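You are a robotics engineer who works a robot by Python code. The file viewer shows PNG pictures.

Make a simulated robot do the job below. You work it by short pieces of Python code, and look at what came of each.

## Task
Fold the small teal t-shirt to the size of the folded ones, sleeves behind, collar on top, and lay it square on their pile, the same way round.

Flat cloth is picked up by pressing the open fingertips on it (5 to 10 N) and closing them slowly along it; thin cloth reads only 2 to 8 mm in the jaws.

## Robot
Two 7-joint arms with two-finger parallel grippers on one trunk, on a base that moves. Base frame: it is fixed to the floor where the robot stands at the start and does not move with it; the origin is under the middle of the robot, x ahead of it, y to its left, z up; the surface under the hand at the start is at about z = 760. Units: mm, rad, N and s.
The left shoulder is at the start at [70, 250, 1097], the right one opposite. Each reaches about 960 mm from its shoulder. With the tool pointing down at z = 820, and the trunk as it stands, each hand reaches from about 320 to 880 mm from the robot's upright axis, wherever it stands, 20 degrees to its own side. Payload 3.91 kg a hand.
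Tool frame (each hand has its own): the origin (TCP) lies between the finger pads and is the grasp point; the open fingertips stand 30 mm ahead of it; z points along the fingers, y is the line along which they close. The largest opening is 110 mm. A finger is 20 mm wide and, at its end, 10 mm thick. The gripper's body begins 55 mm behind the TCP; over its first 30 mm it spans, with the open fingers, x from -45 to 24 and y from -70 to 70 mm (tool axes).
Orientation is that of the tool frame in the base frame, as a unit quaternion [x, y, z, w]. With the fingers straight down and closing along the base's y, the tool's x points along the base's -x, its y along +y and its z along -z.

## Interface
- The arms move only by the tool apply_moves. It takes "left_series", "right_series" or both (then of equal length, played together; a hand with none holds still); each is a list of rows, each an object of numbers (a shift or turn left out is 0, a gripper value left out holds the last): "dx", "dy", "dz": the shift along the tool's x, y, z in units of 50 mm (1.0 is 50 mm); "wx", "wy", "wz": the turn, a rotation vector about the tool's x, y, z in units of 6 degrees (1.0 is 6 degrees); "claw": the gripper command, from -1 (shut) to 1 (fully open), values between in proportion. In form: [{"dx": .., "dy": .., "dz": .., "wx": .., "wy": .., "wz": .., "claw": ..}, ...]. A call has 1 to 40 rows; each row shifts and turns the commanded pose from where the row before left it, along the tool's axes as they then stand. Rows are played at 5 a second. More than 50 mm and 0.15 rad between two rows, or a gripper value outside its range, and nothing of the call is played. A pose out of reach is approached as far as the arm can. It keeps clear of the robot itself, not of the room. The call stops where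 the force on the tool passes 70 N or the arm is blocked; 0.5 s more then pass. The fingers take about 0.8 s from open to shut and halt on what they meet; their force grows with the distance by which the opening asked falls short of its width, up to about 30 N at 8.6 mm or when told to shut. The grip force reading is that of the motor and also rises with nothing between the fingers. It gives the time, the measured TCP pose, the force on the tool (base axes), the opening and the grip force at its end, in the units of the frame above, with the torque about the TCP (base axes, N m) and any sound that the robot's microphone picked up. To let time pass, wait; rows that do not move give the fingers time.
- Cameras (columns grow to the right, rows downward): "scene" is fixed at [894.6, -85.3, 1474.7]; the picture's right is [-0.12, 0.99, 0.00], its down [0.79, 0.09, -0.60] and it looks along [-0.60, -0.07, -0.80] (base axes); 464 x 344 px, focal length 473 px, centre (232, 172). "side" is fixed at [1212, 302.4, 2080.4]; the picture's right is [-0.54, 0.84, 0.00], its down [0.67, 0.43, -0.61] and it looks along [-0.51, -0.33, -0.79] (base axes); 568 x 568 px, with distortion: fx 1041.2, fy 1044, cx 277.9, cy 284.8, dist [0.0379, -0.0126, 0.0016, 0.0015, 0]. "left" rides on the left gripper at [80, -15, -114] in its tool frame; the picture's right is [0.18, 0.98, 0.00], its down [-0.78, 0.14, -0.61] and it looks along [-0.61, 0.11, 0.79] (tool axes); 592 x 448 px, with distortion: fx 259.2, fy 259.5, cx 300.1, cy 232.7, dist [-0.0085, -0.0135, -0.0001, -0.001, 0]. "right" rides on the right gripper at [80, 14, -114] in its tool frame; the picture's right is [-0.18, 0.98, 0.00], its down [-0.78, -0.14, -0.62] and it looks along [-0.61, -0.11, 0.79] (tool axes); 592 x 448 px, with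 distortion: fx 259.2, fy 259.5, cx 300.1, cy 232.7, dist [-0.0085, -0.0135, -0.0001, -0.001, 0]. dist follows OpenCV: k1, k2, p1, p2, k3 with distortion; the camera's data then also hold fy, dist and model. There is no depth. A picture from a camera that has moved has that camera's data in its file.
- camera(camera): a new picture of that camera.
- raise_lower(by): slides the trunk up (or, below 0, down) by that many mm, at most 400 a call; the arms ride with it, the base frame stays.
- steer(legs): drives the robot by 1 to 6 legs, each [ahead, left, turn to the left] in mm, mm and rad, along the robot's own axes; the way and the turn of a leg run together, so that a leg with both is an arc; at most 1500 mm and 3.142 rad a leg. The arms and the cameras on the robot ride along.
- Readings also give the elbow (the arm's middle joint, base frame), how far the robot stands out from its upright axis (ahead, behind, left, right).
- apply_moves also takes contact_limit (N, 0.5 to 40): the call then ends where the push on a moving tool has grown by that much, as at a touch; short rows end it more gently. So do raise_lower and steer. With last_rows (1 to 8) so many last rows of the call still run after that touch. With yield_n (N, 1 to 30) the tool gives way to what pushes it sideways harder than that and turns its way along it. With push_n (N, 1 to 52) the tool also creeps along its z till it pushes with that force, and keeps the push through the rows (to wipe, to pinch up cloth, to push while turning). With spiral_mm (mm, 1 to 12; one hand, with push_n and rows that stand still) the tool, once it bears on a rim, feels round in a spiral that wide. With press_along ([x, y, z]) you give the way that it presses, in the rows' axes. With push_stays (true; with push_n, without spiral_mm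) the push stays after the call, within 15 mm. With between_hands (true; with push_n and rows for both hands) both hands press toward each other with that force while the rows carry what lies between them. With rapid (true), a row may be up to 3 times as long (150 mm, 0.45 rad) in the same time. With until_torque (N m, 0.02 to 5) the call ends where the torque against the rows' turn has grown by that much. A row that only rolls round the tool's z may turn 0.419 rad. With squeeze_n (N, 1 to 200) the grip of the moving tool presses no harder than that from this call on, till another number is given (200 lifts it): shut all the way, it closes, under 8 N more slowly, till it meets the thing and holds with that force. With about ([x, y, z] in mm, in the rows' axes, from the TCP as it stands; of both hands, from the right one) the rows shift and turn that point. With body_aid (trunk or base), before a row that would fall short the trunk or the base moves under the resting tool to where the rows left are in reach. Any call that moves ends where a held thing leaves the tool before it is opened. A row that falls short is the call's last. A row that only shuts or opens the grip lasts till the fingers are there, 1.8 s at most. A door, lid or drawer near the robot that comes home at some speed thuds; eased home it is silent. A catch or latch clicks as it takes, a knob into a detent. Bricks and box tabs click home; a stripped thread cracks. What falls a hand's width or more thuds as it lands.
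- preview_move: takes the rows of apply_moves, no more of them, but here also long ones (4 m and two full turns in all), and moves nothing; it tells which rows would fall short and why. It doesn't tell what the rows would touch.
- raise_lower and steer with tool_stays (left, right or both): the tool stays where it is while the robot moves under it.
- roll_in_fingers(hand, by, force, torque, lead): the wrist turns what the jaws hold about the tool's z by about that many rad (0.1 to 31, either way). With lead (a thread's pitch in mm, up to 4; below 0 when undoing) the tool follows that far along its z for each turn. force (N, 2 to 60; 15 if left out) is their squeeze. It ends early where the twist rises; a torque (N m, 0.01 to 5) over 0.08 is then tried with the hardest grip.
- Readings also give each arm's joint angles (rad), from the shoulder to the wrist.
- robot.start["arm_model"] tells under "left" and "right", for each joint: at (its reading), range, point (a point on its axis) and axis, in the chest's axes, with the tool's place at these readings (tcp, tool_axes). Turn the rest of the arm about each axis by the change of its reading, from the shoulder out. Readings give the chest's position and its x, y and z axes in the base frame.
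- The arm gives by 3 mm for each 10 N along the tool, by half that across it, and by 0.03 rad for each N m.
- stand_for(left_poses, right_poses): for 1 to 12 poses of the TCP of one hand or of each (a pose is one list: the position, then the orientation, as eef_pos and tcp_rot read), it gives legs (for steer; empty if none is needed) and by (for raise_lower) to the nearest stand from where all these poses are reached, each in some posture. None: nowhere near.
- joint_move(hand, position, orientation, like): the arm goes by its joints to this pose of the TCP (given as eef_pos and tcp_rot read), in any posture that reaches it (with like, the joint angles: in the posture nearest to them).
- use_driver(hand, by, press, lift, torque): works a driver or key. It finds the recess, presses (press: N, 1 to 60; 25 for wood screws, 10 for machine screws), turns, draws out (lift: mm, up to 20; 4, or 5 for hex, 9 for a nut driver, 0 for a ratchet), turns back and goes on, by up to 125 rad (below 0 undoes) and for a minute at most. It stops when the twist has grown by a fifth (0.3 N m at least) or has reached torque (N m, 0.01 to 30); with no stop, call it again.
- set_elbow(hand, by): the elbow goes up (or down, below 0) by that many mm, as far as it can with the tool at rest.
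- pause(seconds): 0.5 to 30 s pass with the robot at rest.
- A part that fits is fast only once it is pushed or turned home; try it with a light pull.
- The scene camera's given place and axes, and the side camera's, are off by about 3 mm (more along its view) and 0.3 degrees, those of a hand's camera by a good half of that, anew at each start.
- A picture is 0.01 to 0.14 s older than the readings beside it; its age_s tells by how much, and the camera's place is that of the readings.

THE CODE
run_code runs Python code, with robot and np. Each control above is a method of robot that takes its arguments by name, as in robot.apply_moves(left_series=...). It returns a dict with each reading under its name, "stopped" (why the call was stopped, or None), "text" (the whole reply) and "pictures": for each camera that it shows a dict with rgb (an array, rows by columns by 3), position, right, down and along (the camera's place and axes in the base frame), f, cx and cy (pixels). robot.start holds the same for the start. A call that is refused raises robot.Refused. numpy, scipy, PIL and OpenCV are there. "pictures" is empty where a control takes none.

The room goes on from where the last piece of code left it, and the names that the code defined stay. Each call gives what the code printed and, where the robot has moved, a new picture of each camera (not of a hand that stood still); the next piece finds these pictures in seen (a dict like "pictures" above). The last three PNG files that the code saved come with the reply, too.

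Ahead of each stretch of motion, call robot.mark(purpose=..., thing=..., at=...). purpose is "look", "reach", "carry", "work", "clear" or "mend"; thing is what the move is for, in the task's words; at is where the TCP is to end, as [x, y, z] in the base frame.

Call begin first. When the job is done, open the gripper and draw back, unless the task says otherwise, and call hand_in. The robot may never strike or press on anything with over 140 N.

Request:
begin()

```text
The code runs in /workdir/runs/start0.
clock: 0.0
left_eef_pos: [417.6, 56.8, 1001.4]
left_tcp_rot: [0.001, 1.0, -0.002, 0.0]
left_wrist_force: [0.0, 0.0, 0.0]
left_torque: [0.0, 0.0, 0.0]
left_opening: 110.0
left_finger_force: 0.0
left_joint angles: [1.679, 0.501, -1.398, 2.142, 1.77, -1.702, 1.66]
left_elbow: [428.0, 425.2, 1139.2]
right_eef_pos: [438.6, -325.5, 1085.4]
right_tcp_rot: [0.0, 1.0, 0.0, -0.002]
right_wrist_force: [0.0, 0.0, 0.0]
right_torque: [0.0, 0.0, 0.0]
right_opening: 110.0
right_finger_force: 0.0
right_joint angles: [2.358, 1.148, -1.958, 2.114, -1.133, 1.705, -2.206]
right_elbow: [203.0, -607.0, 1220.0]
trunk travel left (down, up): [-532.0, 408.0]
robot x, y, heading: [0.9, -1.5, 0.001]
stands out: [500.0, 290.0, 500.0, 690.0]
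chest position: [3.5, -1.3, 1096.6]
chest axes: [[1.0, 0.0, -0.0033], [0.0, 1.0, 0.001], [0.0033, -0.001, 1.0]]
at 0 s; pictures: scene, right, left, side
```

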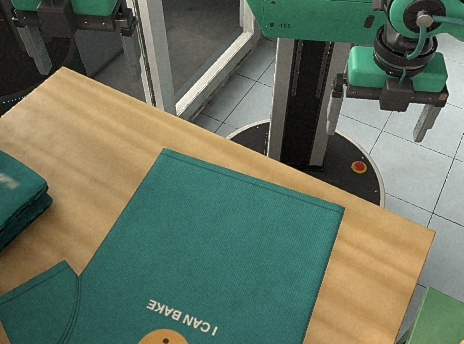

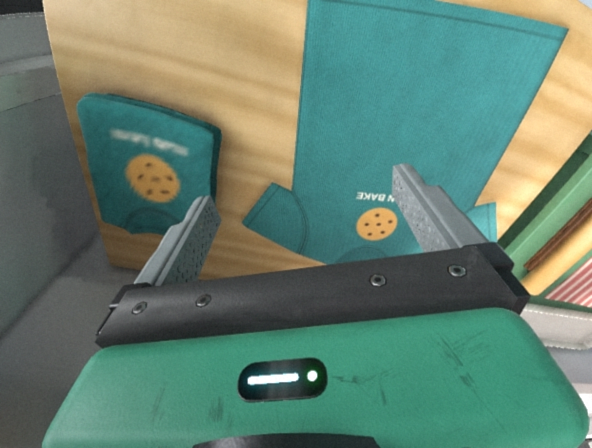

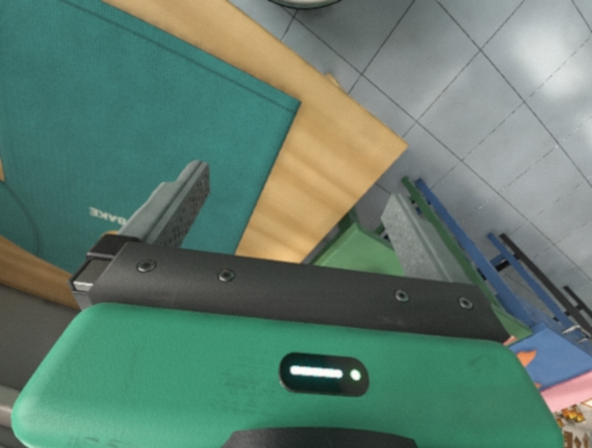

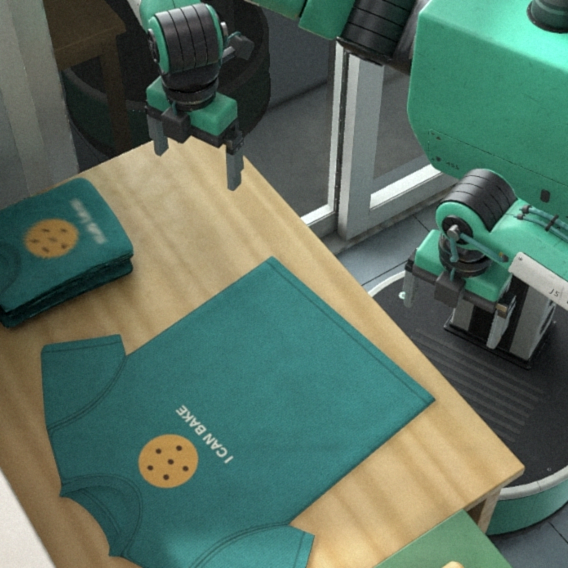

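```python
import numpy as np, cv2
from PIL import Image
print(robot.start.keys())
P=robot.start['pictures']
for k,v in P.items():
    print(k,{a:(b if a!='rgb' else b.shape) for a,b in v.items()})
print(robot.start['arm_model'])
def proj(c,X):
    X=np.asarray(X,float); d=X-np.array(c['position'])
    x=d@np.array(c['right']); y=d@np.array(c['down']); z=d@np.array(c['along'])
    x=x/z;y=y/z
    if c.get('dist') is not None:
        k1,k2,p1,p2,k3=c['dist']; r2=x*x+y*y
        f=1+k1*r2+k2*r2**2+k3*r2**3
        x,y=x*f+2*p1*x*y+p2*(r2+2*x*x), y*f+p1*(r2+2*y*y)+2*p2*x*y
    return np.stack([c['cx']+c['f']*x,c['cy']+c.get('fy',c['f'])*y],-1),z
def ray(c,u,v):
    fy=c.get('fy',c['f'])
    if c.get('dist') is not None:
        K=np.array([[c['f'],0,c['cx']],[0,fy,c['cy']],[0,0,1.]])
        x,y=cv2.undistortPoints(np.array([[[u,v]]],float),K,np.array(c['dist'],float))[0,0]
    else: x=(u-c['cx'])/c['f'];y=(v-c['cy'])/fy
    d=np.array(c['along'])+x*np.array(c['right'])+y*np.array(c['down'])
    return np.array(c['position'],float),d/np.linalg.norm(d)
def bp(c,u,v,z):
    o,d=ray(c,u,v); return o+d*(z-o[2])/d[2]
def tri(obs):
    A=np.zeros((3,3));b=np.zeros(3)
    for c,u,v in obs:
        o,d=ray(c,u,v);M=np.eye(3)-np.outer(d,d);A+=M;b+=M@o
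    X=np.linalg.solve(A,b)
    return X,[ (proj(c,X)[0]-np.array([u,v])).round(1) for c,u,v in obs]
def top(c,z,xr=(250,1100),yr=(-850,250),s=1.0,grid=True):
    # image: up = +x, left=+y
    xs=xr[1]-np.arange(int((xr[1]-xr[0])*s))/s; ys=yr[1]-np.arange(int((yr[1]-yr[0])*s))/s
    X,Y=np.meshgrid(xs,ys,indexing='ij')
    uv,zz=proj(c,np.stack([X,Y,np.full_like(X,z)],-1))
    uv[zz<=0]=-10
    im=cv2.remap(np.ascontiguousarray(c['rgb']),uv[...,0].astype('f4'),uv[...,1].astype('f4'),cv2.INTER_CUBIC)
    if grid:
        for x in range(int(np.ceil(xr[0]/100)*100),int(xr[1]),100):
            r=int((xr[1]-x)*s);cv2.line(im,(0,r),(im.shape[1],r),(255,255,255),1);cv2.putText(im,str(x),(2,r-2),0,.45,(255,255,0),1)
        for y in range(int(np.ceil(yr[0]/100)*100),int(yr[1]),100):
            r=int((yr[1]-y)*s);cv2.line(im,(r,0),(r,im.shape[0]),(255,255,255),1);cv2.putText(im,str(y),(r+2,12),0,.45,(255,255,0),1)
    return im
def save(n,im): Image.fromarray(im).save(n)
for k in ['side','right','scene']:
    save(f'top_{k}.png',top(P[k],760))
```

```text
dict_keys(['stopped', 'text', 'clock', 'left_eef_pos', 'left_tcp_rot', 'left_wrist_force', 'left_torque', 'left_opening', 'left_finger_force', 'left_joint angles', 'left_elbow', 'right_eef_pos', 'right_tcp_rot', 'right_wrist_force', 'right_torque', 'right_opening', 'right_finger_force', 'right_joint angles', 'right_elbow', 'trunk travel left (down, up)', 'robot x, y, heading', 'stands out', 'chest position', 'chest axes', 'pictures', 'arm_model'])
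scene {'position': array([ 894.6,  -85.3, 1474.7]), 'right': array([-0.117 ,  0.9931,  0.    ]), 'down': array([ 0.7911,  0.0932, -0.6046]), 'along': array([-0.6004, -0.0707, -0.7966]), 'f': 472.6, 'cx': 232.0, 'cy': 172.0, 'age_s': 0.095, 'rgb': (344, 464, 3)}
right {'position': array([ 359.8, -311.4, 1199.3]), 'right': array([ 0.1797,  0.9837, -0.    ]), 'down': array([ 0.7787, -0.1422,  0.6112]), 'along': array([ 0.6012, -0.1099, -0.7915]), 'f': 259.2, 'cx': 300.1, 'cy': 232.7, 'fy': 259.5, 'dist': array([-0.0085, -0.0135, -0.0001, -0.001 ,  0.    ]), 'model': 'radial', 'age_s': 0.111, 'rgb': (448, 592, 3)}
left {'position': array([ 339.4,   43.7, 1115.8]), 'right': array([-0.1761,  0.9844, -0.0018]), 'down': array([0.7772, 0.1403, 0.6134]), 'along': array([ 0.6041,  0.1066, -0.7898]), 'f': 259.2, 'cx': 300.1, 'cy': 232.7, 'fy': 259.5, 'dist': array([-0.0085, -0.0135, -0.0001, -0.001 ,  0.    ]), 'model': 'radial', 'age_s': 0.11, 'rgb': (448, 592, 3)}
side {'position': array([1212. ,  302.4, 2080.4]), 'right': array([-0.5416,  0.8407,  0.    ]), 'down': array([ 0.665 ,  0.4284, -0.6118]), 'along': array([-0.5143, -0.3313, -0.791 ]), 'f': 1041.2, 'cx': 277.9, 'cy': 284.8, 'fy': 1044.0, 'dist': array([ 0.0379, -0.0126,  0.0016,  0.0015,  0.    ]), 'model': 'radial', 'age_s': 0.079, 'rgb': (568, 568, 3)}
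{'left': {'at': [1.67901, 0.50161, -1.39888, 2.14187, 1.77029, -1.70257, 1.66016], 'range': [[-1.15192, 2.96706], [-0.40143, 2.56563], [-2.56563, 2.56563], [0.03491, 2.51327], [-2.86234, 2.86234], [-2.00713, 2.00713], [-3.00197, 3.00197]], 'point': [[66.4, 175.5, 0.4], [66.4, 251.1, 0.3], [170.9, 308.8, 12.0], [423.9, 426.2, 43.6], [432.7, 308.1, 63.8], [409.8, 59.9, 97.9], [410.2, 59.6, 42.9]], 'axis': [[0.0, -1.0, 0.001], [-0.1113, 0.001, 0.9938], [-0.8713, -0.4809, -0.0972], [0.1915, -0.151, -0.9698], [0.0909, 0.9866, -0.1356], [-0.9958, 0.0908, -0.0065], [-0.0061, 0.0049, 1.0]], 'slides': [False, False, False, False, False, False, False], 'tcp': [411.0, 58.9, -92.1], 'tool_axes': [[-1.0, 0.0016, -0.0061], [0.0016, 1.0, -0.0049], [0.0061, -0.0049, -1.0]]}, 'right': {'at': [2.35777, 1.14808, -1.95774, 2.11412, -1.13324, 1.70588, -2.20697], 'range': [[-1.15192, 2.96706], [-0.40143, 2.56563], [-2.56563, 2.56563], [0.03491, 2.51327], [-2.86234, 2.86234], [-2.00713, 2.00713], [-3.00197, 3.00197]], 'point': [[66.4, -173.3, 0.7], [66.4, -248.9, 0.8], [101.0, -358.4, 35.9], [199.1, -606.0, 124.4], [282.7, -523.4, 148.9], [430.8, -322.9, 182.8], [431.0, -323.0, 127.8]], 'axis': [[0.0, -1.0, 0.001], [0.7105, -0.0007, -0.7037], [0.2886, -0.9117, 0.2923], [-0.4159, 0.1556, 0.896], [0.589, 0.7968, 0.135], [-0.8039, 0.5948, -0.0035], [0.0029, -0.0019, -1.0]], 'slides': [False, False, False, False, False, False, False], 'tcp': [431.4, -323.2, -7.2], 'tool_axes': [[-1.0, 0.0008, -0.0029], [0.0008, 1.0, -0.0019], [0.0029, -0.0019, -1.0]]}}
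at 0 s; pictures: top_side.png, top_right.png, top_scene.png
```

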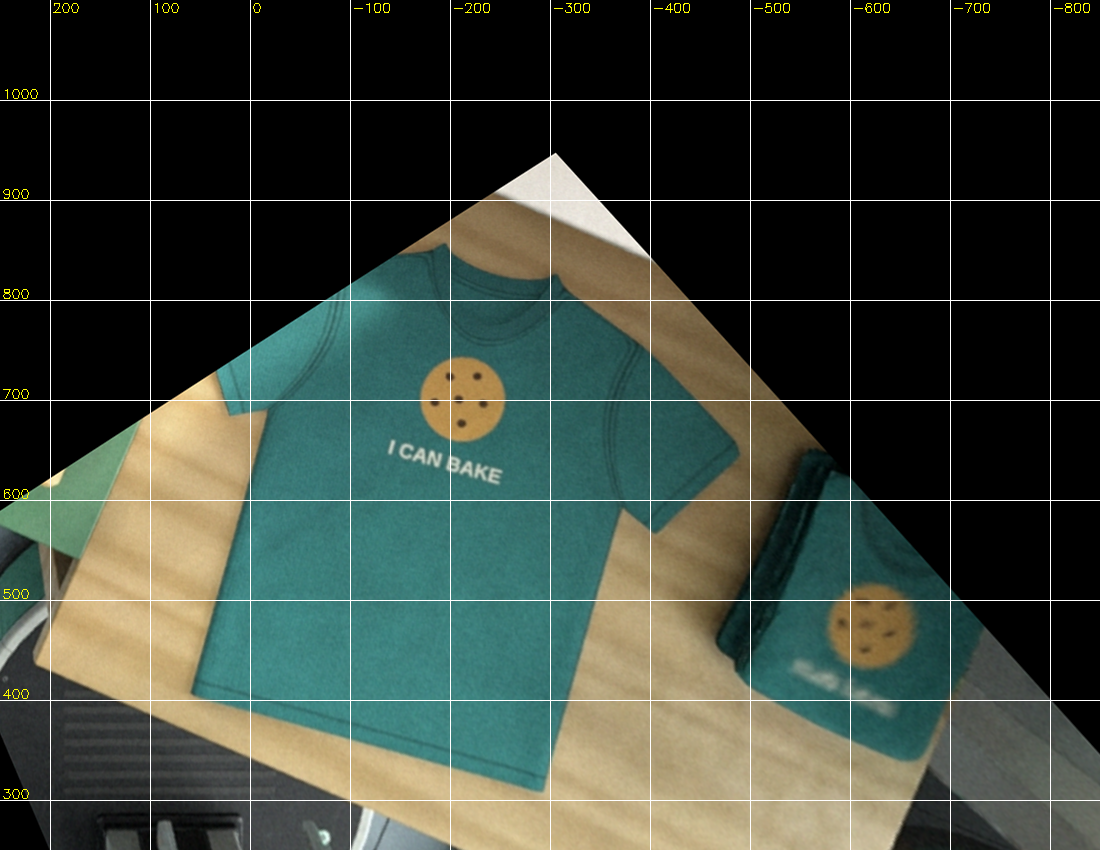

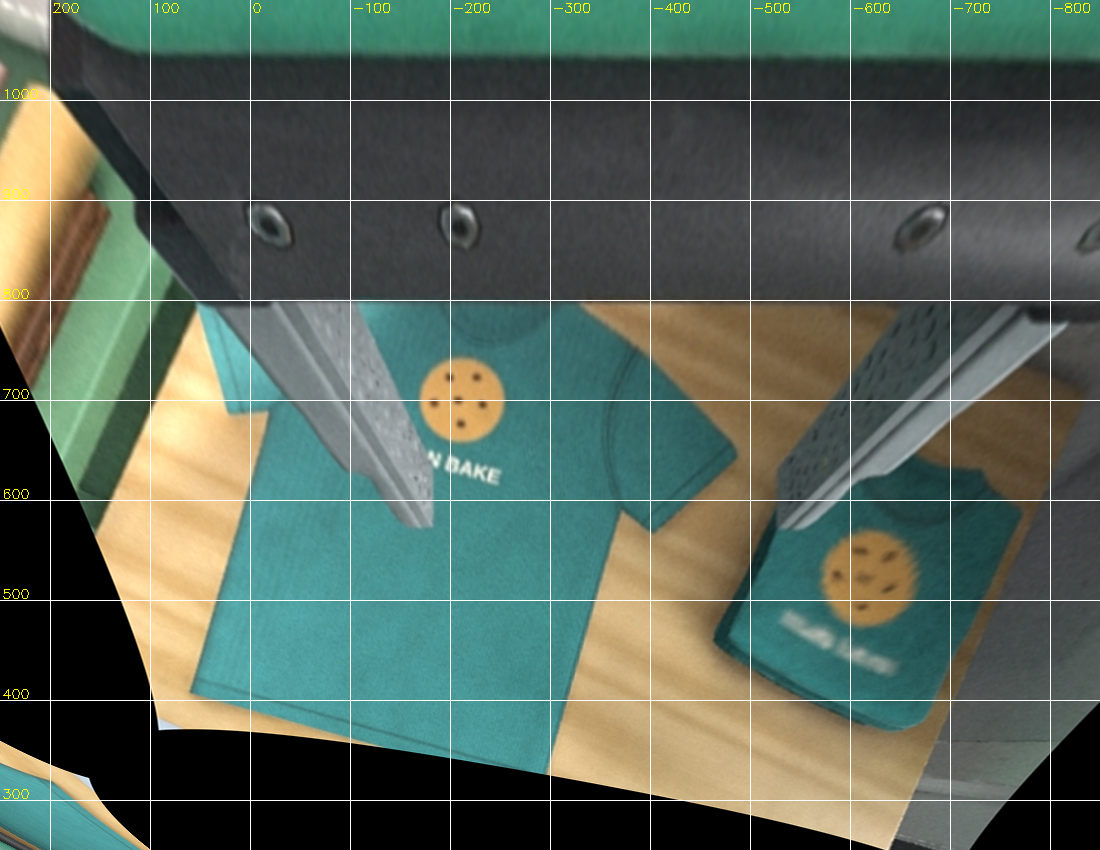

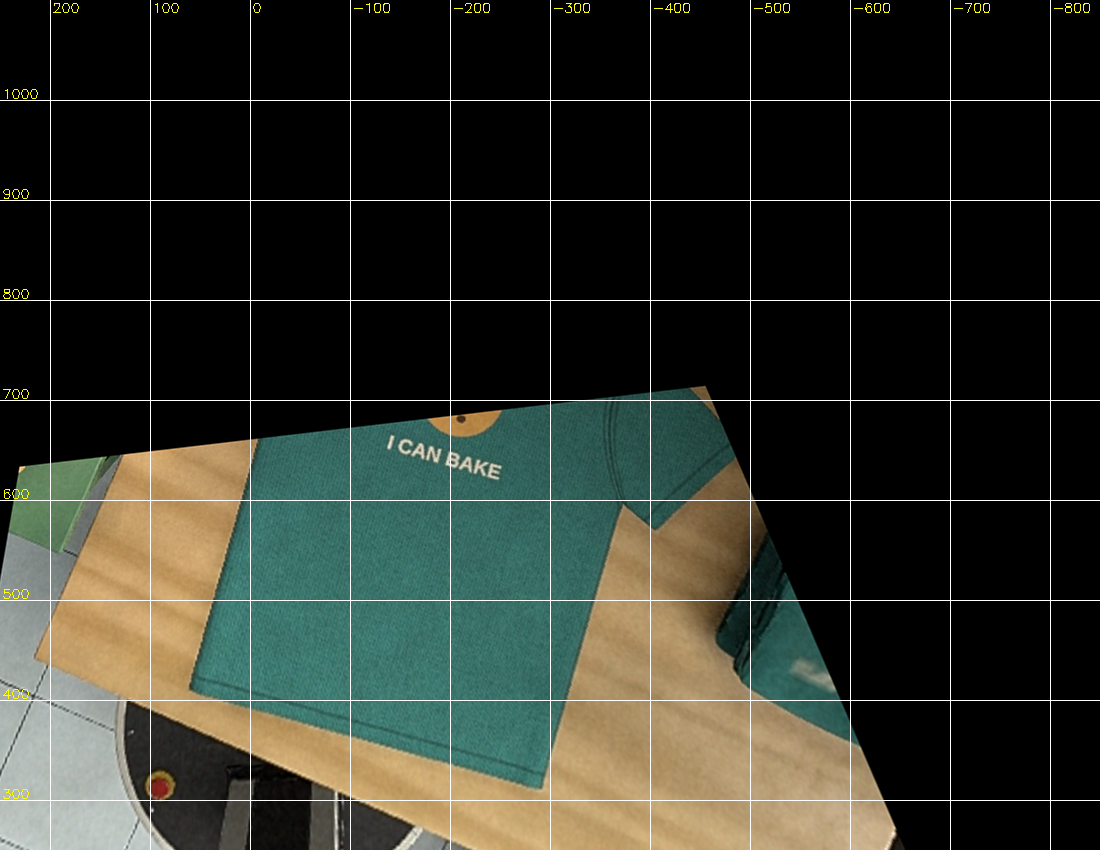

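```python
def crop(c,u0,v0,u1,v1,s=5,g=1.0,ticks=True):
    im=c['rgb'][v0:v1,u0:u1]
    im=(255*(im/255.)**g).astype('u1')
    im=cv2.resize(im,None,fx=s,fy=s,interpolation=cv2.INTER_CUBIC)
    if ticks:
        for u in range((u0//20+1)*20,u1,20):
            x=int((u-u0+.5)*s);cv2.line(im,(x,0),(x,8),(255,0,0),1);cv2.putText(im,str(u),(x-10,20),0,.4,(255,255,0),1)
        for v in range((v0//20+1)*20,v1,20):
            y=int((v-v0+.5)*s);cv2.line(im,(0,y),(8,y),(255,0,0),1);cv2.putText(im,str(v),(10,y+4),0,.4,(255,255,0),1)
    return im
save('a.png',crop(P['side'],0,160,160,350,6,.7))
save('b.png',crop(P['right'],50,70,250,290,5,.7))
save('c.png',crop(P['scene'],0,130,100,270,7,.7))
```

```text
at 0 s; pictures: a.png, b.png, c.png
```

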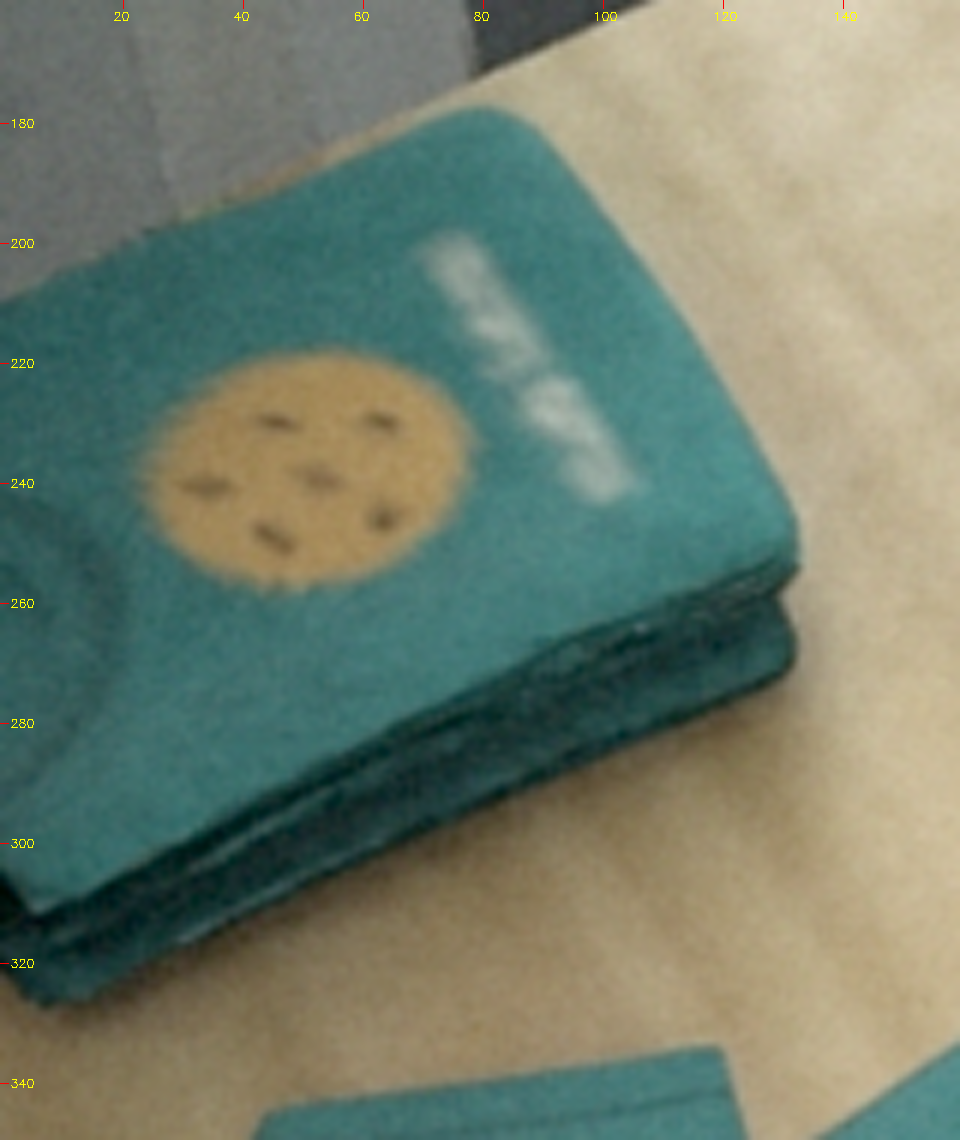

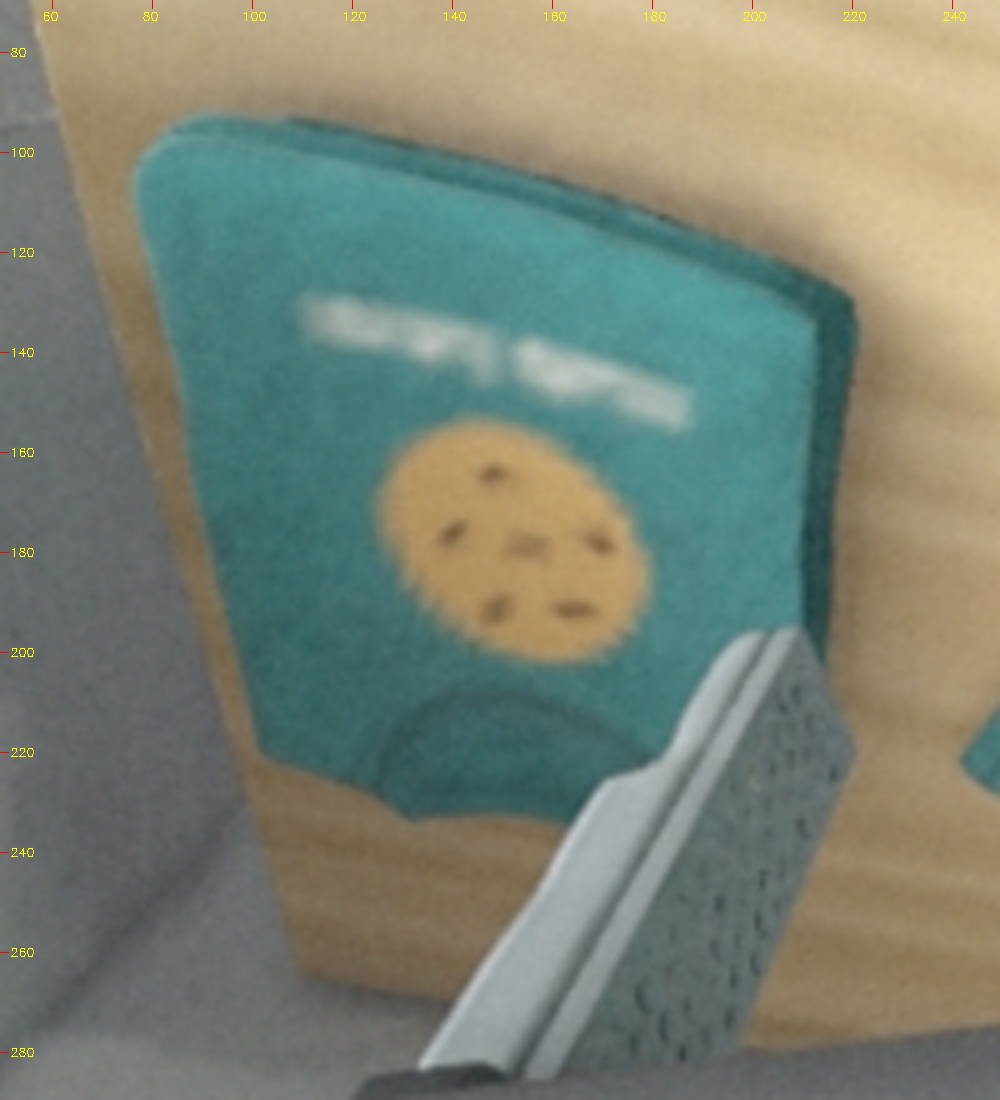

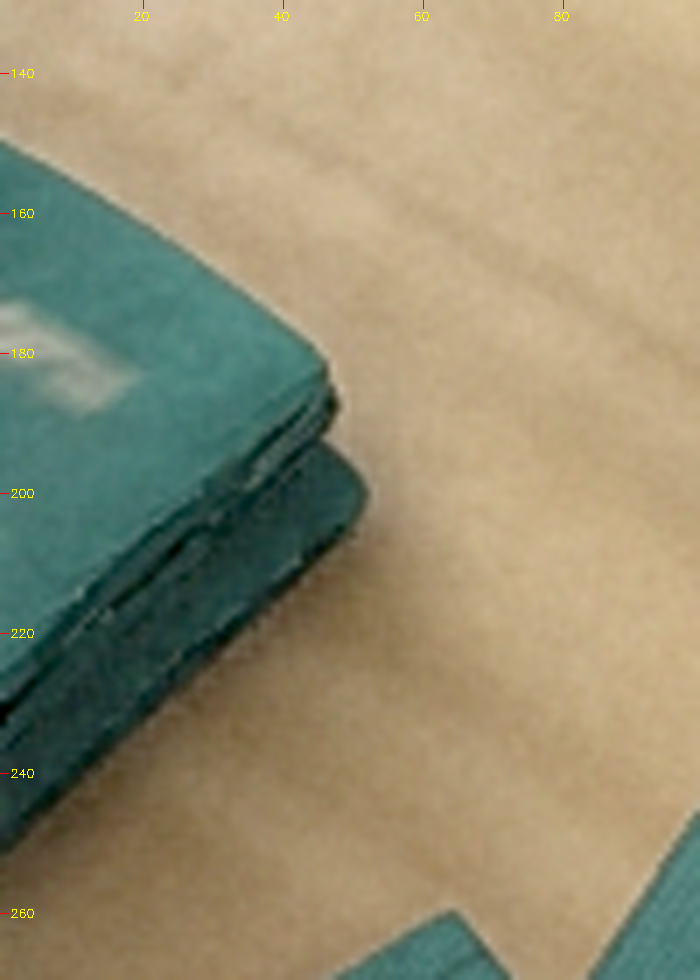

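```python
S,R,C=P['side'],P['right'],P['scene']
pairs=[((52.6,239.5),(155,179)),((63,229.6),(148,164.3)),((45.5,230),(140,176.4)),((34,240.5),(149,191.5)),((45,249),(164,191.5)),((63.5,246),(169.5,178))]
for a,b in pairs: print(tri([(S,*a),(R,*b)]))
print('shirt',tri([(S,272,256.5),(C,164,148.5)]))
save('a.png',top(R,806,(300,700),(-800,-400),2.2))
save('b.png',top(S,806,(300,700),(-800,-400),2.2))
save('c.png',top(S,762,(280,920),(-520,120),1.6))
```

```text
(array([ 503.73863906, -580.89600712,  809.2801511 ]), [array([0.3, 0.3]), array([-0.4,  0.2])])
(array([ 478.54360131, -580.11587139,  808.59308593]), [array([0.6, 0.6]), array([-0.8,  0.3])])
(array([ 494.84129155, -602.99562384,  809.51570057]), [array([0.4, 0.4]), array([-0.6,  0.2])])
(array([ 522.57582565, -602.34626989,  811.08726357]), [array([0.6, 0.6]), array([-0.8,  0.3])])
(array([ 526.81748323, -576.09447691,  811.92947481]), [array([0.4, 0.4]), array([-0.5,  0.2])])
(array([ 505.88949261, -555.75124373,  811.20308035]), [array([0.5, 0.5]), array([-0.7,  0.3])])
shirt (array([ 308.21763967, -291.17804711,  755.42437944]), [array([0.1, 1. ]), array([-0.3, -0.7])])
at 0 s; pictures: a.png, b.png, c.png
```

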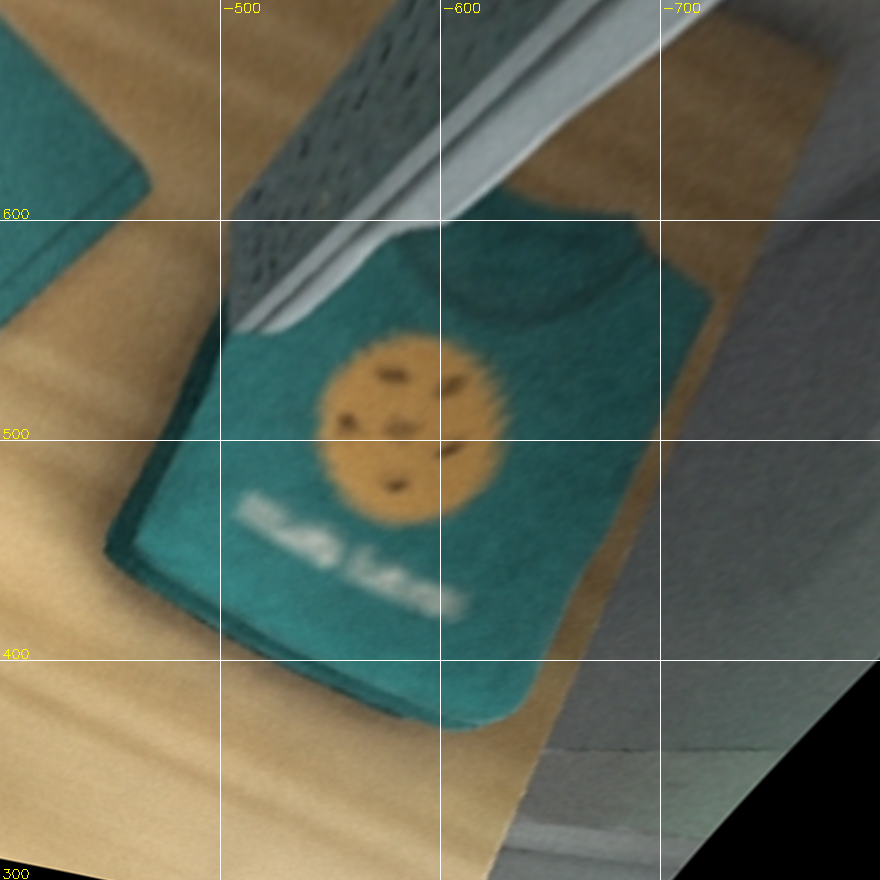

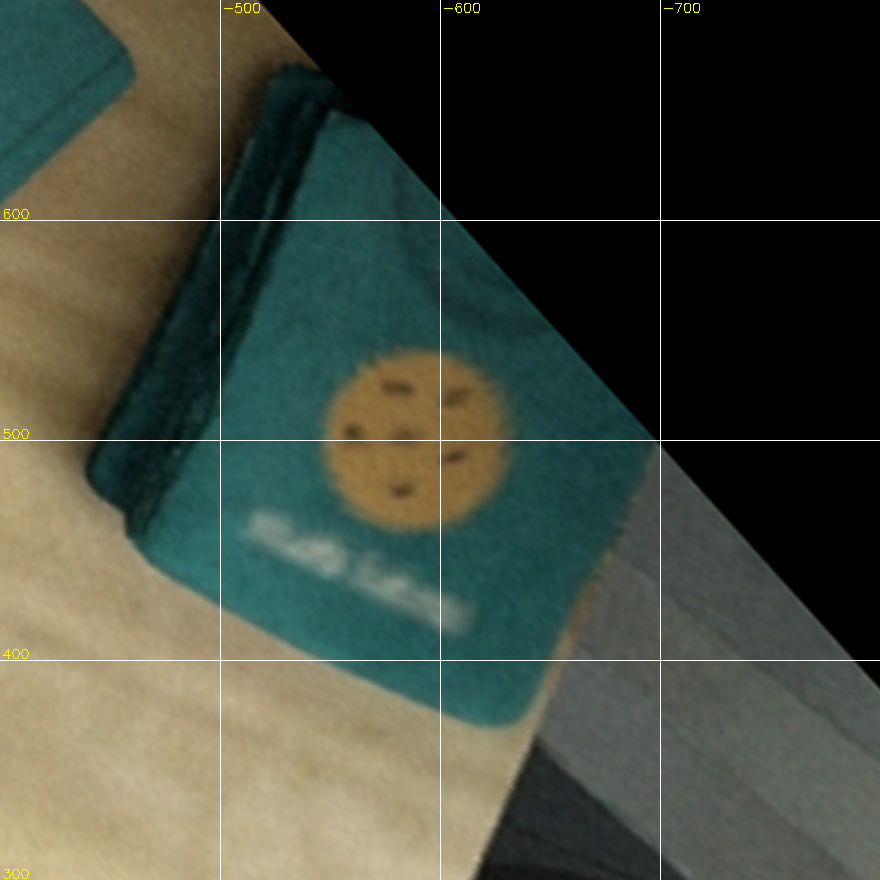

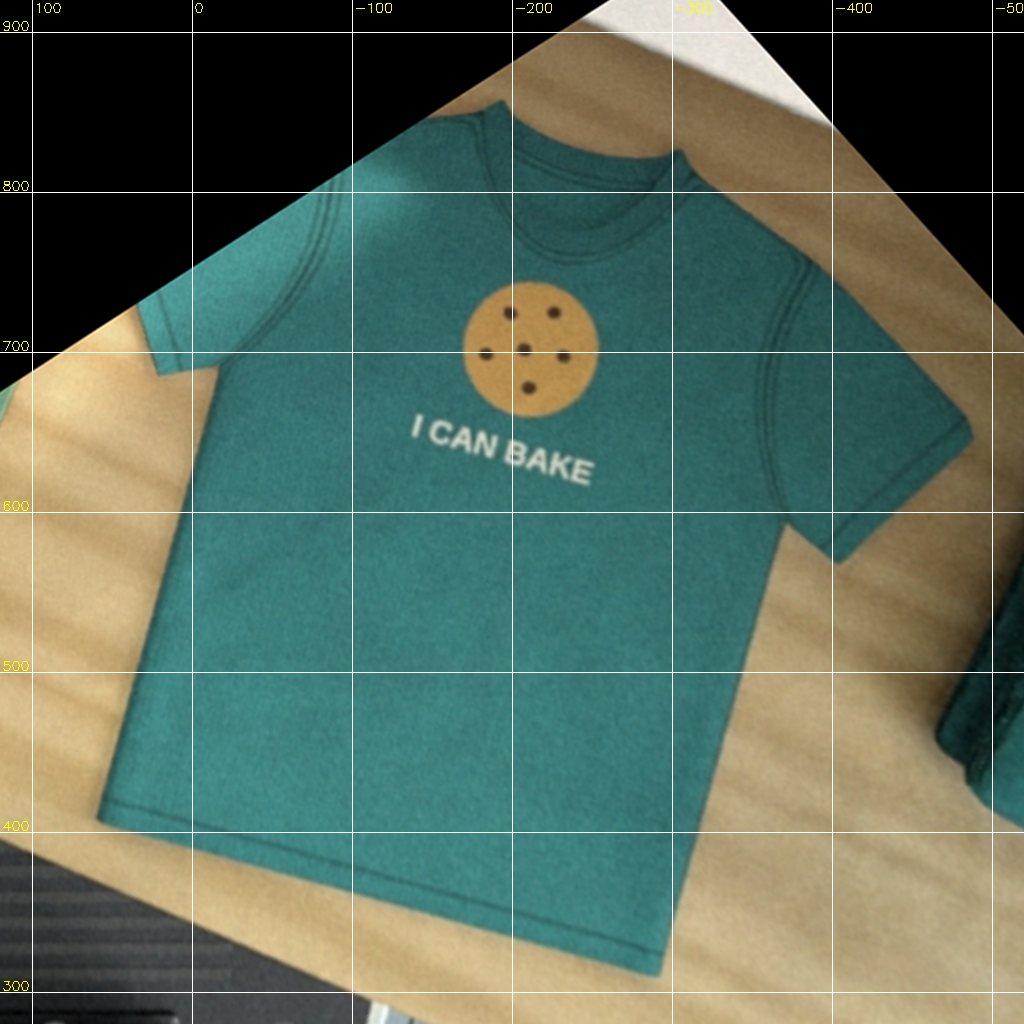

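```python
import time
a=top(C,0,(-1400,600),(-1500,700),0.45);b=top(S,0,(-1400,600),(-1500,700),0.45)
save('a.png',np.hstack([a,b]))
save('b.png',crop(C,0,0,464,344,3,.8))
save('c.png',crop(S,0,0,568,568,2,.8))
```

```text
at 0 s; pictures: a.png, b.png, c.png
```

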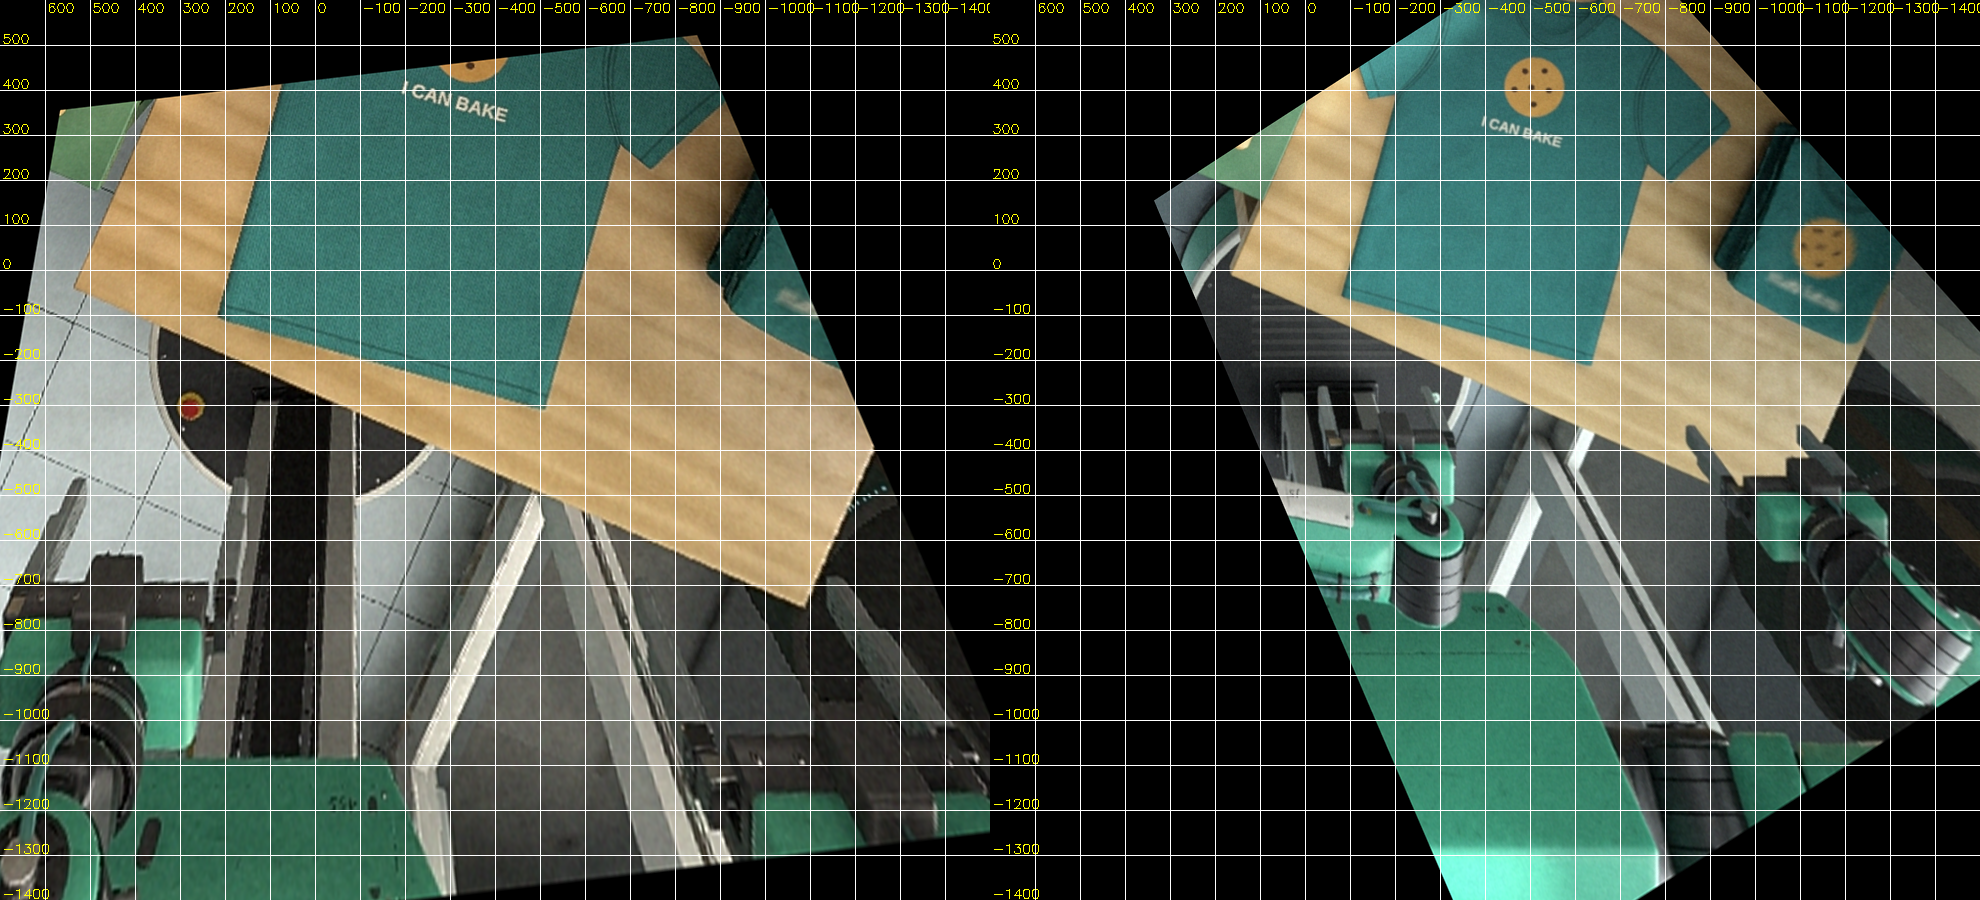

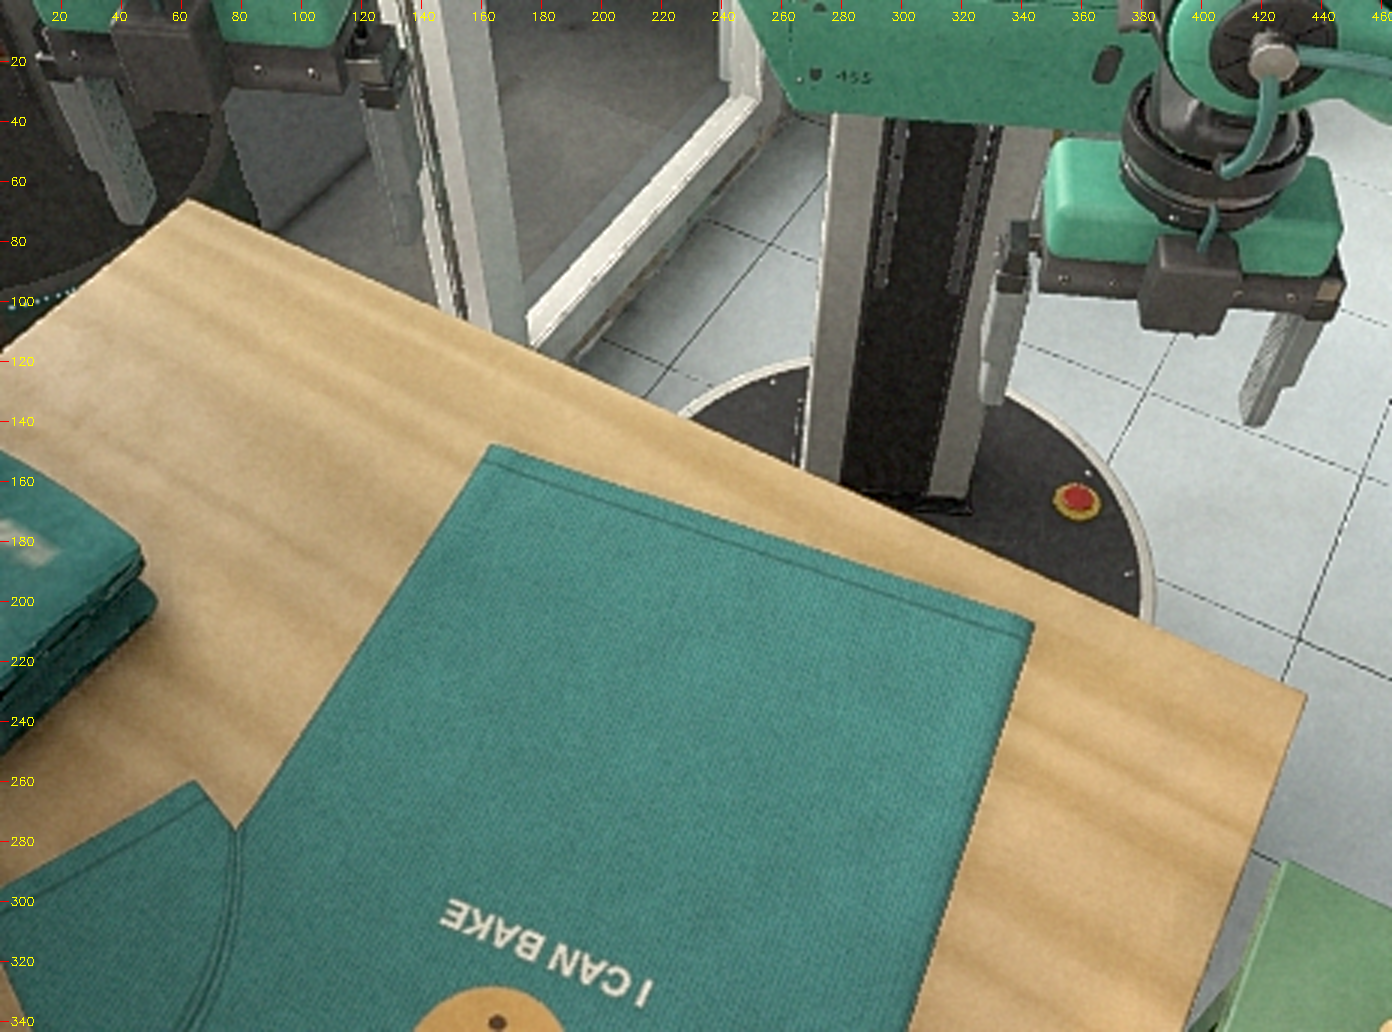

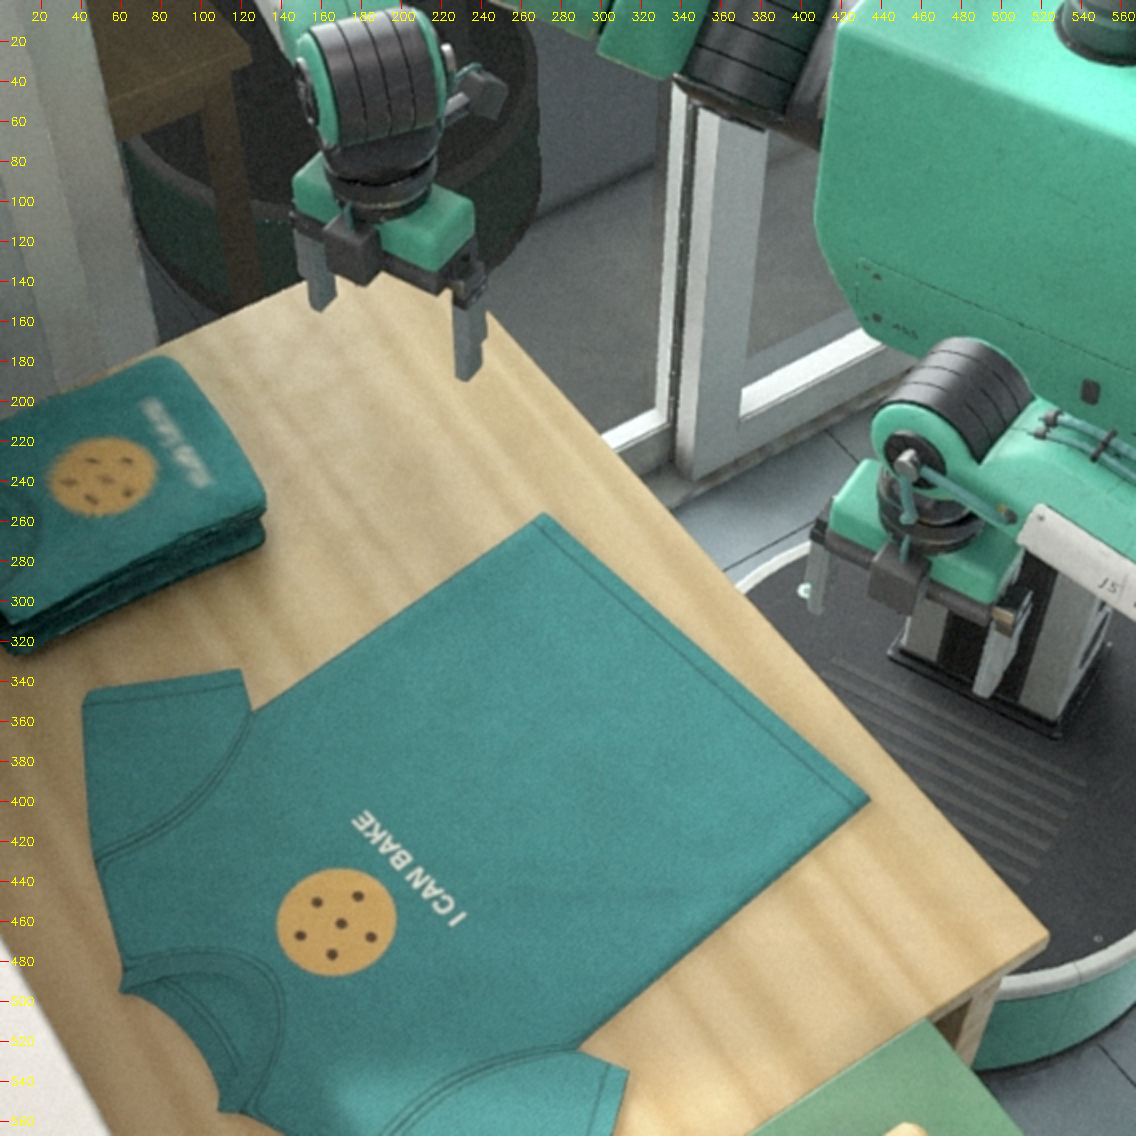

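```python
from scipy.spatial.transform import Rotation as Rot, Slerp
AM=robot.start['arm_model']
def fk(h,q):
    m=AM[h];T=np.eye(4);pts=[];axs=[]
    for i in range(7):
        p=np.array(m['point'][i]);a=np.array(m['axis'][i]);a=a/np.linalg.norm(a)
        pts.append(T[:3,:3]@p+T[:3,3]);axs.append(T[:3,:3]@a)
        Rm=Rot.from_rotvec(a*(q[i]-m['at'][i])).as_matrix();E=np.eye(4);E[:3,:3]=Rm;E[:3,3]=p-Rm@p;T=T@E
    return T[:3,:3]@np.array(m['tcp'])+T[:3,3],T[:3,:3]@np.array(m['tool_axes']).T,np.array(pts),np.array(axs)
for h in ['left','right']:
    p,Rm,pts,_=fk(h,AM[h]['at']);print(h,p,np.linalg.norm(np.diff(pts,axis=0),axis=1))
print(tri([(C,248,33),(S,447,165)]) )
A_=np.array([np.cos(np.radians(-23.5)),np.sin(np.radians(-23.5)),0]);B_=np.array([-A_[1],A_[0],0])
def ab(p): return np.array([np.dot(p,A_),np.dot(p,B_),p[2]]).round(0)
for c,u,v,z in [(C,190,120,0),(C,262,42,0),(S,345,243,0),(S,420,204,0),(S,524,467,760),(C,63,66,760),(C,435,231,760),(R,110,265,760),(R,47,0,760),(R,215,280,760),(S,0,470,760),(S,54,567,760)]:
    print(bp(c,u,v,z).round(0),ab(bp(c,u,v,z)))
r=robot.preview_move(right_series=[{'dx':-4,'dy':2,'dz':3}]);print(r)
print(robot.stand_for(left_poses=[[410,-26,790,0,1,0,0]],right_poses=[[815,-138,790,0,1,0,0],[815,-138,1220,0,1,0,0]]))
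```

```text
left [411.   58.9 -92.1] [ 75.60006614 119.94344501 280.69613464 120.13779588 251.57595275
  55.00227268]
right [ 431.4 -323.2   -7.2] [ 75.60006614 120.0808894  280.64500708 120.04986464 251.5612649
  55.00045454]
(array([ -14.69186162, -146.48438535,  790.48917828]), [array([3.7, 4.7]), array([-2.8, -7.3])])
[-473. -427.    0.] [-263. -580.    0.]
[-1037.  -163.     0.] [-886. -563.    0.]
[-351. -496.    0.] [-124. -595.    0.]
[-577. -397.    0.] [-371. -594.    0.]
[438. 215. 760.] [315. 372. 760.]
[  99. -568.  760.] [ 317. -482.  760.]
[442. 216. 760.] [320. 374. 760.]
[ 708. -836.  760.] [ 983. -485.  760.]
[ 252. -631.  760.] [ 483. -478.  760.]
[ 802. -608.  760.] [ 978. -238.  760.]
[ 841. -402.  760.] [931. -33. 760.]
[ 909. -245.  760.] [931. 138. 760.]
{'stopped': None, 'text': 'every row is in reach', 'every row is in reach': '', 'pictures': {}}
{'stopped': None, 'text': 'legs: [[150.0, 0.0, 0.0], [0.0, 0.0, 0.262]]\nby: 100.0', 'legs': [[150.0, 0.0, 0.0], [0.0, 0.0, 0.262]], 'by': 100.0, 'pictures': {}}
at 0 s; pictures: scene, side
```

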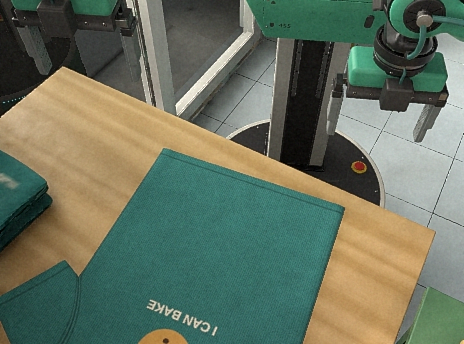

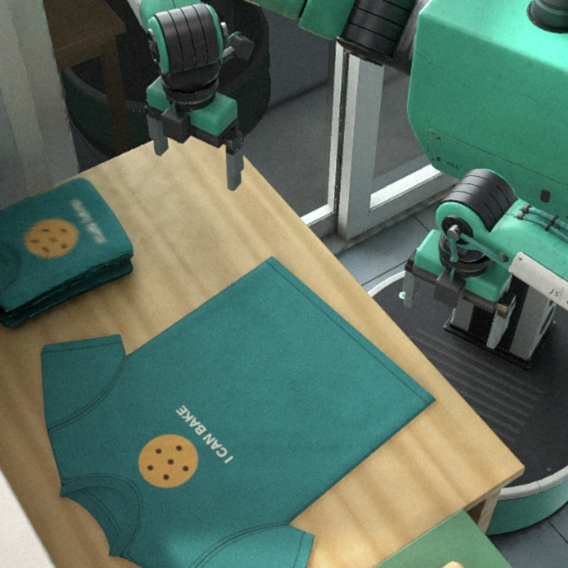

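```python
print('oval',tri([(C,368,21.5),(S,545,195.5)]))
print('455',tri([(C,283,26),(S,451,163)]))
print('col foot',tri([(C,322,170),(S,529,368)]))
# shirt outline points from side camera at z=761
pts={'hemR':(272,256.5),'hemL':(435,399.5),'pitR':(125.5,356),'cuffR1':(120,333.8),'cuffR2':(42,346.5),'shR':(48,430),'neckR':(60.5,495.5),'neckL':(109,555),'pitL':(290,524),'cuffL1':(314,536),'cookie':(168,461)}
W={k:bp(S,*v,761) for k,v in pts.items()}
O=(W['hemR']+W['hemL'])/2; N=(W['neckR']+W['neckL'])/2
U=(N-O)/np.linalg.norm(N-O);V=np.array([-U[1],U[0],0]);print(O,U,np.degrees(np.arctan2(U[1],U[0])))
for k,p in W.items(): print(k,p.round(1),round((p-O)@U,1),round((p-O)@V,1))
for nm,c,u,v in [('C hemR',C,163.5,148),('C hemL',C,344.5,207.5),('L hemL',P['left'],301,102),('R hemL',R,568,29),('R pitR',R,294,191),('R cuff1',R,274,183),('R cuff2',R,242,222),('R cookie',R,377,224)]:
    p=bp(c,u,v,761);print(nm,p.round(1),round((p-O)@U,1),round((p-O)@V,1))
def topf(c,z,o,ang,ur,vr,s=2.0,grid=50,g=1.0):
    u=np.array([np.cos(ang),np.sin(ang),0]);v=np.array([-u[1],u[0],0])
    us=ur[1]-np.arange(int((ur[1]-ur[0])*s))/s; vs=vr[1]-np.arange(int((vr[1]-vr[0])*s))/s
    X=np.array([o[0],o[1],z])+us[:,None,None]*u+vs[None,:,None]*v
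    uv,zz=proj(c,X);uv[zz<=0]=-10
    im=cv2.remap(np.ascontiguousarray(c['rgb']),uv[...,0].astype('f4'),uv[...,1].astype('f4'),cv2.INTER_CUBIC)
    im=(255*(im/255.)**g).astype('u1');ov=im.copy()
    if grid:
        for x in range(int(np.ceil(ur[0]/grid)*grid),int(ur[1]),grid):
            r=int((ur[1]-x)*s);cv2.line(ov,(0,r),(im.shape[1],r),(255,255,255),1);cv2.putText(im,str(x),(2,r-2),0,.45,(255,255,0),1);cv2.putText(ov,str(x),(2,r-2),0,.45,(255,255,0),1)
        for y in range(int(np.ceil(vr[0]/grid)*grid),int(vr[1]),grid):
            r=int((vr[1]-y)*s);cv2.line(ov,(r,0),(r,im.shape[0]),(255,255,255),1);cv2.putText(im,str(y),(r+2,12),0,.45,(255,255,0),1);cv2.putText(ov,str(y),(r+2,12),0,.45,(255,255,0),1)
    return cv2.addWeighted(im,.6,ov,.4,0)
pc=np.array([505,-587,0]);pa=np.radians(-25)
save('a.png',np.hstack([topf(R,z,pc,pa,(-170,190),(-150,150),2,g=.7) for z in (803,765)]))
save('b.png',np.hstack([topf(S,z,pc,pa,(-170,190),(-150,150),2,g=.7) for z in (803,765)]))
save('c.png',np.hstack([topf(C,z,pc,pa,(-170,190),(-150,150),2,g=.7) for z in (803,765)]))
```

```text
oval (array([139.03224944,  71.73737066, 961.21994771]), [array([-0.4, -0.8]), array([0.2, 1.1])])
455 (array([128.66561957, -80.38359456, 933.02182288]), [array([-0.9, -1.4]), array([0.6, 2. ])])
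col foot (array([-72.43469568,  95.8286652 , 252.84491713]), [array([-0.1, -0.9]), array([-0.2,  1.4])])
[ 359.07457626 -115.11474869  761.        ] [ 0.96347613 -0.26779424  0.        ] -15.533053203649967
hemR [ 310.3 -290.   761. ] -0.2 -181.5
hemL [407.9  59.7 761. ] 0.2 181.5
pitR [ 594.4 -371.2  761. ] 295.3 -183.7
cuffR1 [ 566.5 -403.7  761. ] 277.1 -222.5
cuffR2 [ 649.6 -489.4  761. ] 380.1 -282.8
shR [ 756.  -386.3  761. ] 455.0 -155.0
neckR [ 825.4 -304.3  761. ] 500.0 -57.4
neckL [ 856.9 -194.   761. ] 500.7 57.4
pitL [689.4 -14.8 761. ] 291.4 185.1
cuffL1 [686.4  21.6 761. ] 278.8 219.4
cookie [ 702.6 -210.8  761. ] 356.6 -0.3
C hemR [ 313.5 -289.7  761. ] 2.8 -180.4
C hemL [412.5  61.1 761. ] 4.2 184.1
L hemL [407.4  56.4 761. ] 0.7 178.2
R hemL [408.1  59.2 761. ] 0.6 181.1
R pitR [ 592.2 -365.7  761. ] 291.7 -179.0
R cuff1 [ 569.1 -399.   761. ] 278.4 -217.3
R cuff2 [ 643.6 -485.5  761. ] 373.3 -280.7
R cookie [ 699.  -210.3  761. ] 353.0 -0.7
at 0 s; pictures: a.png, b.png, c.png
```

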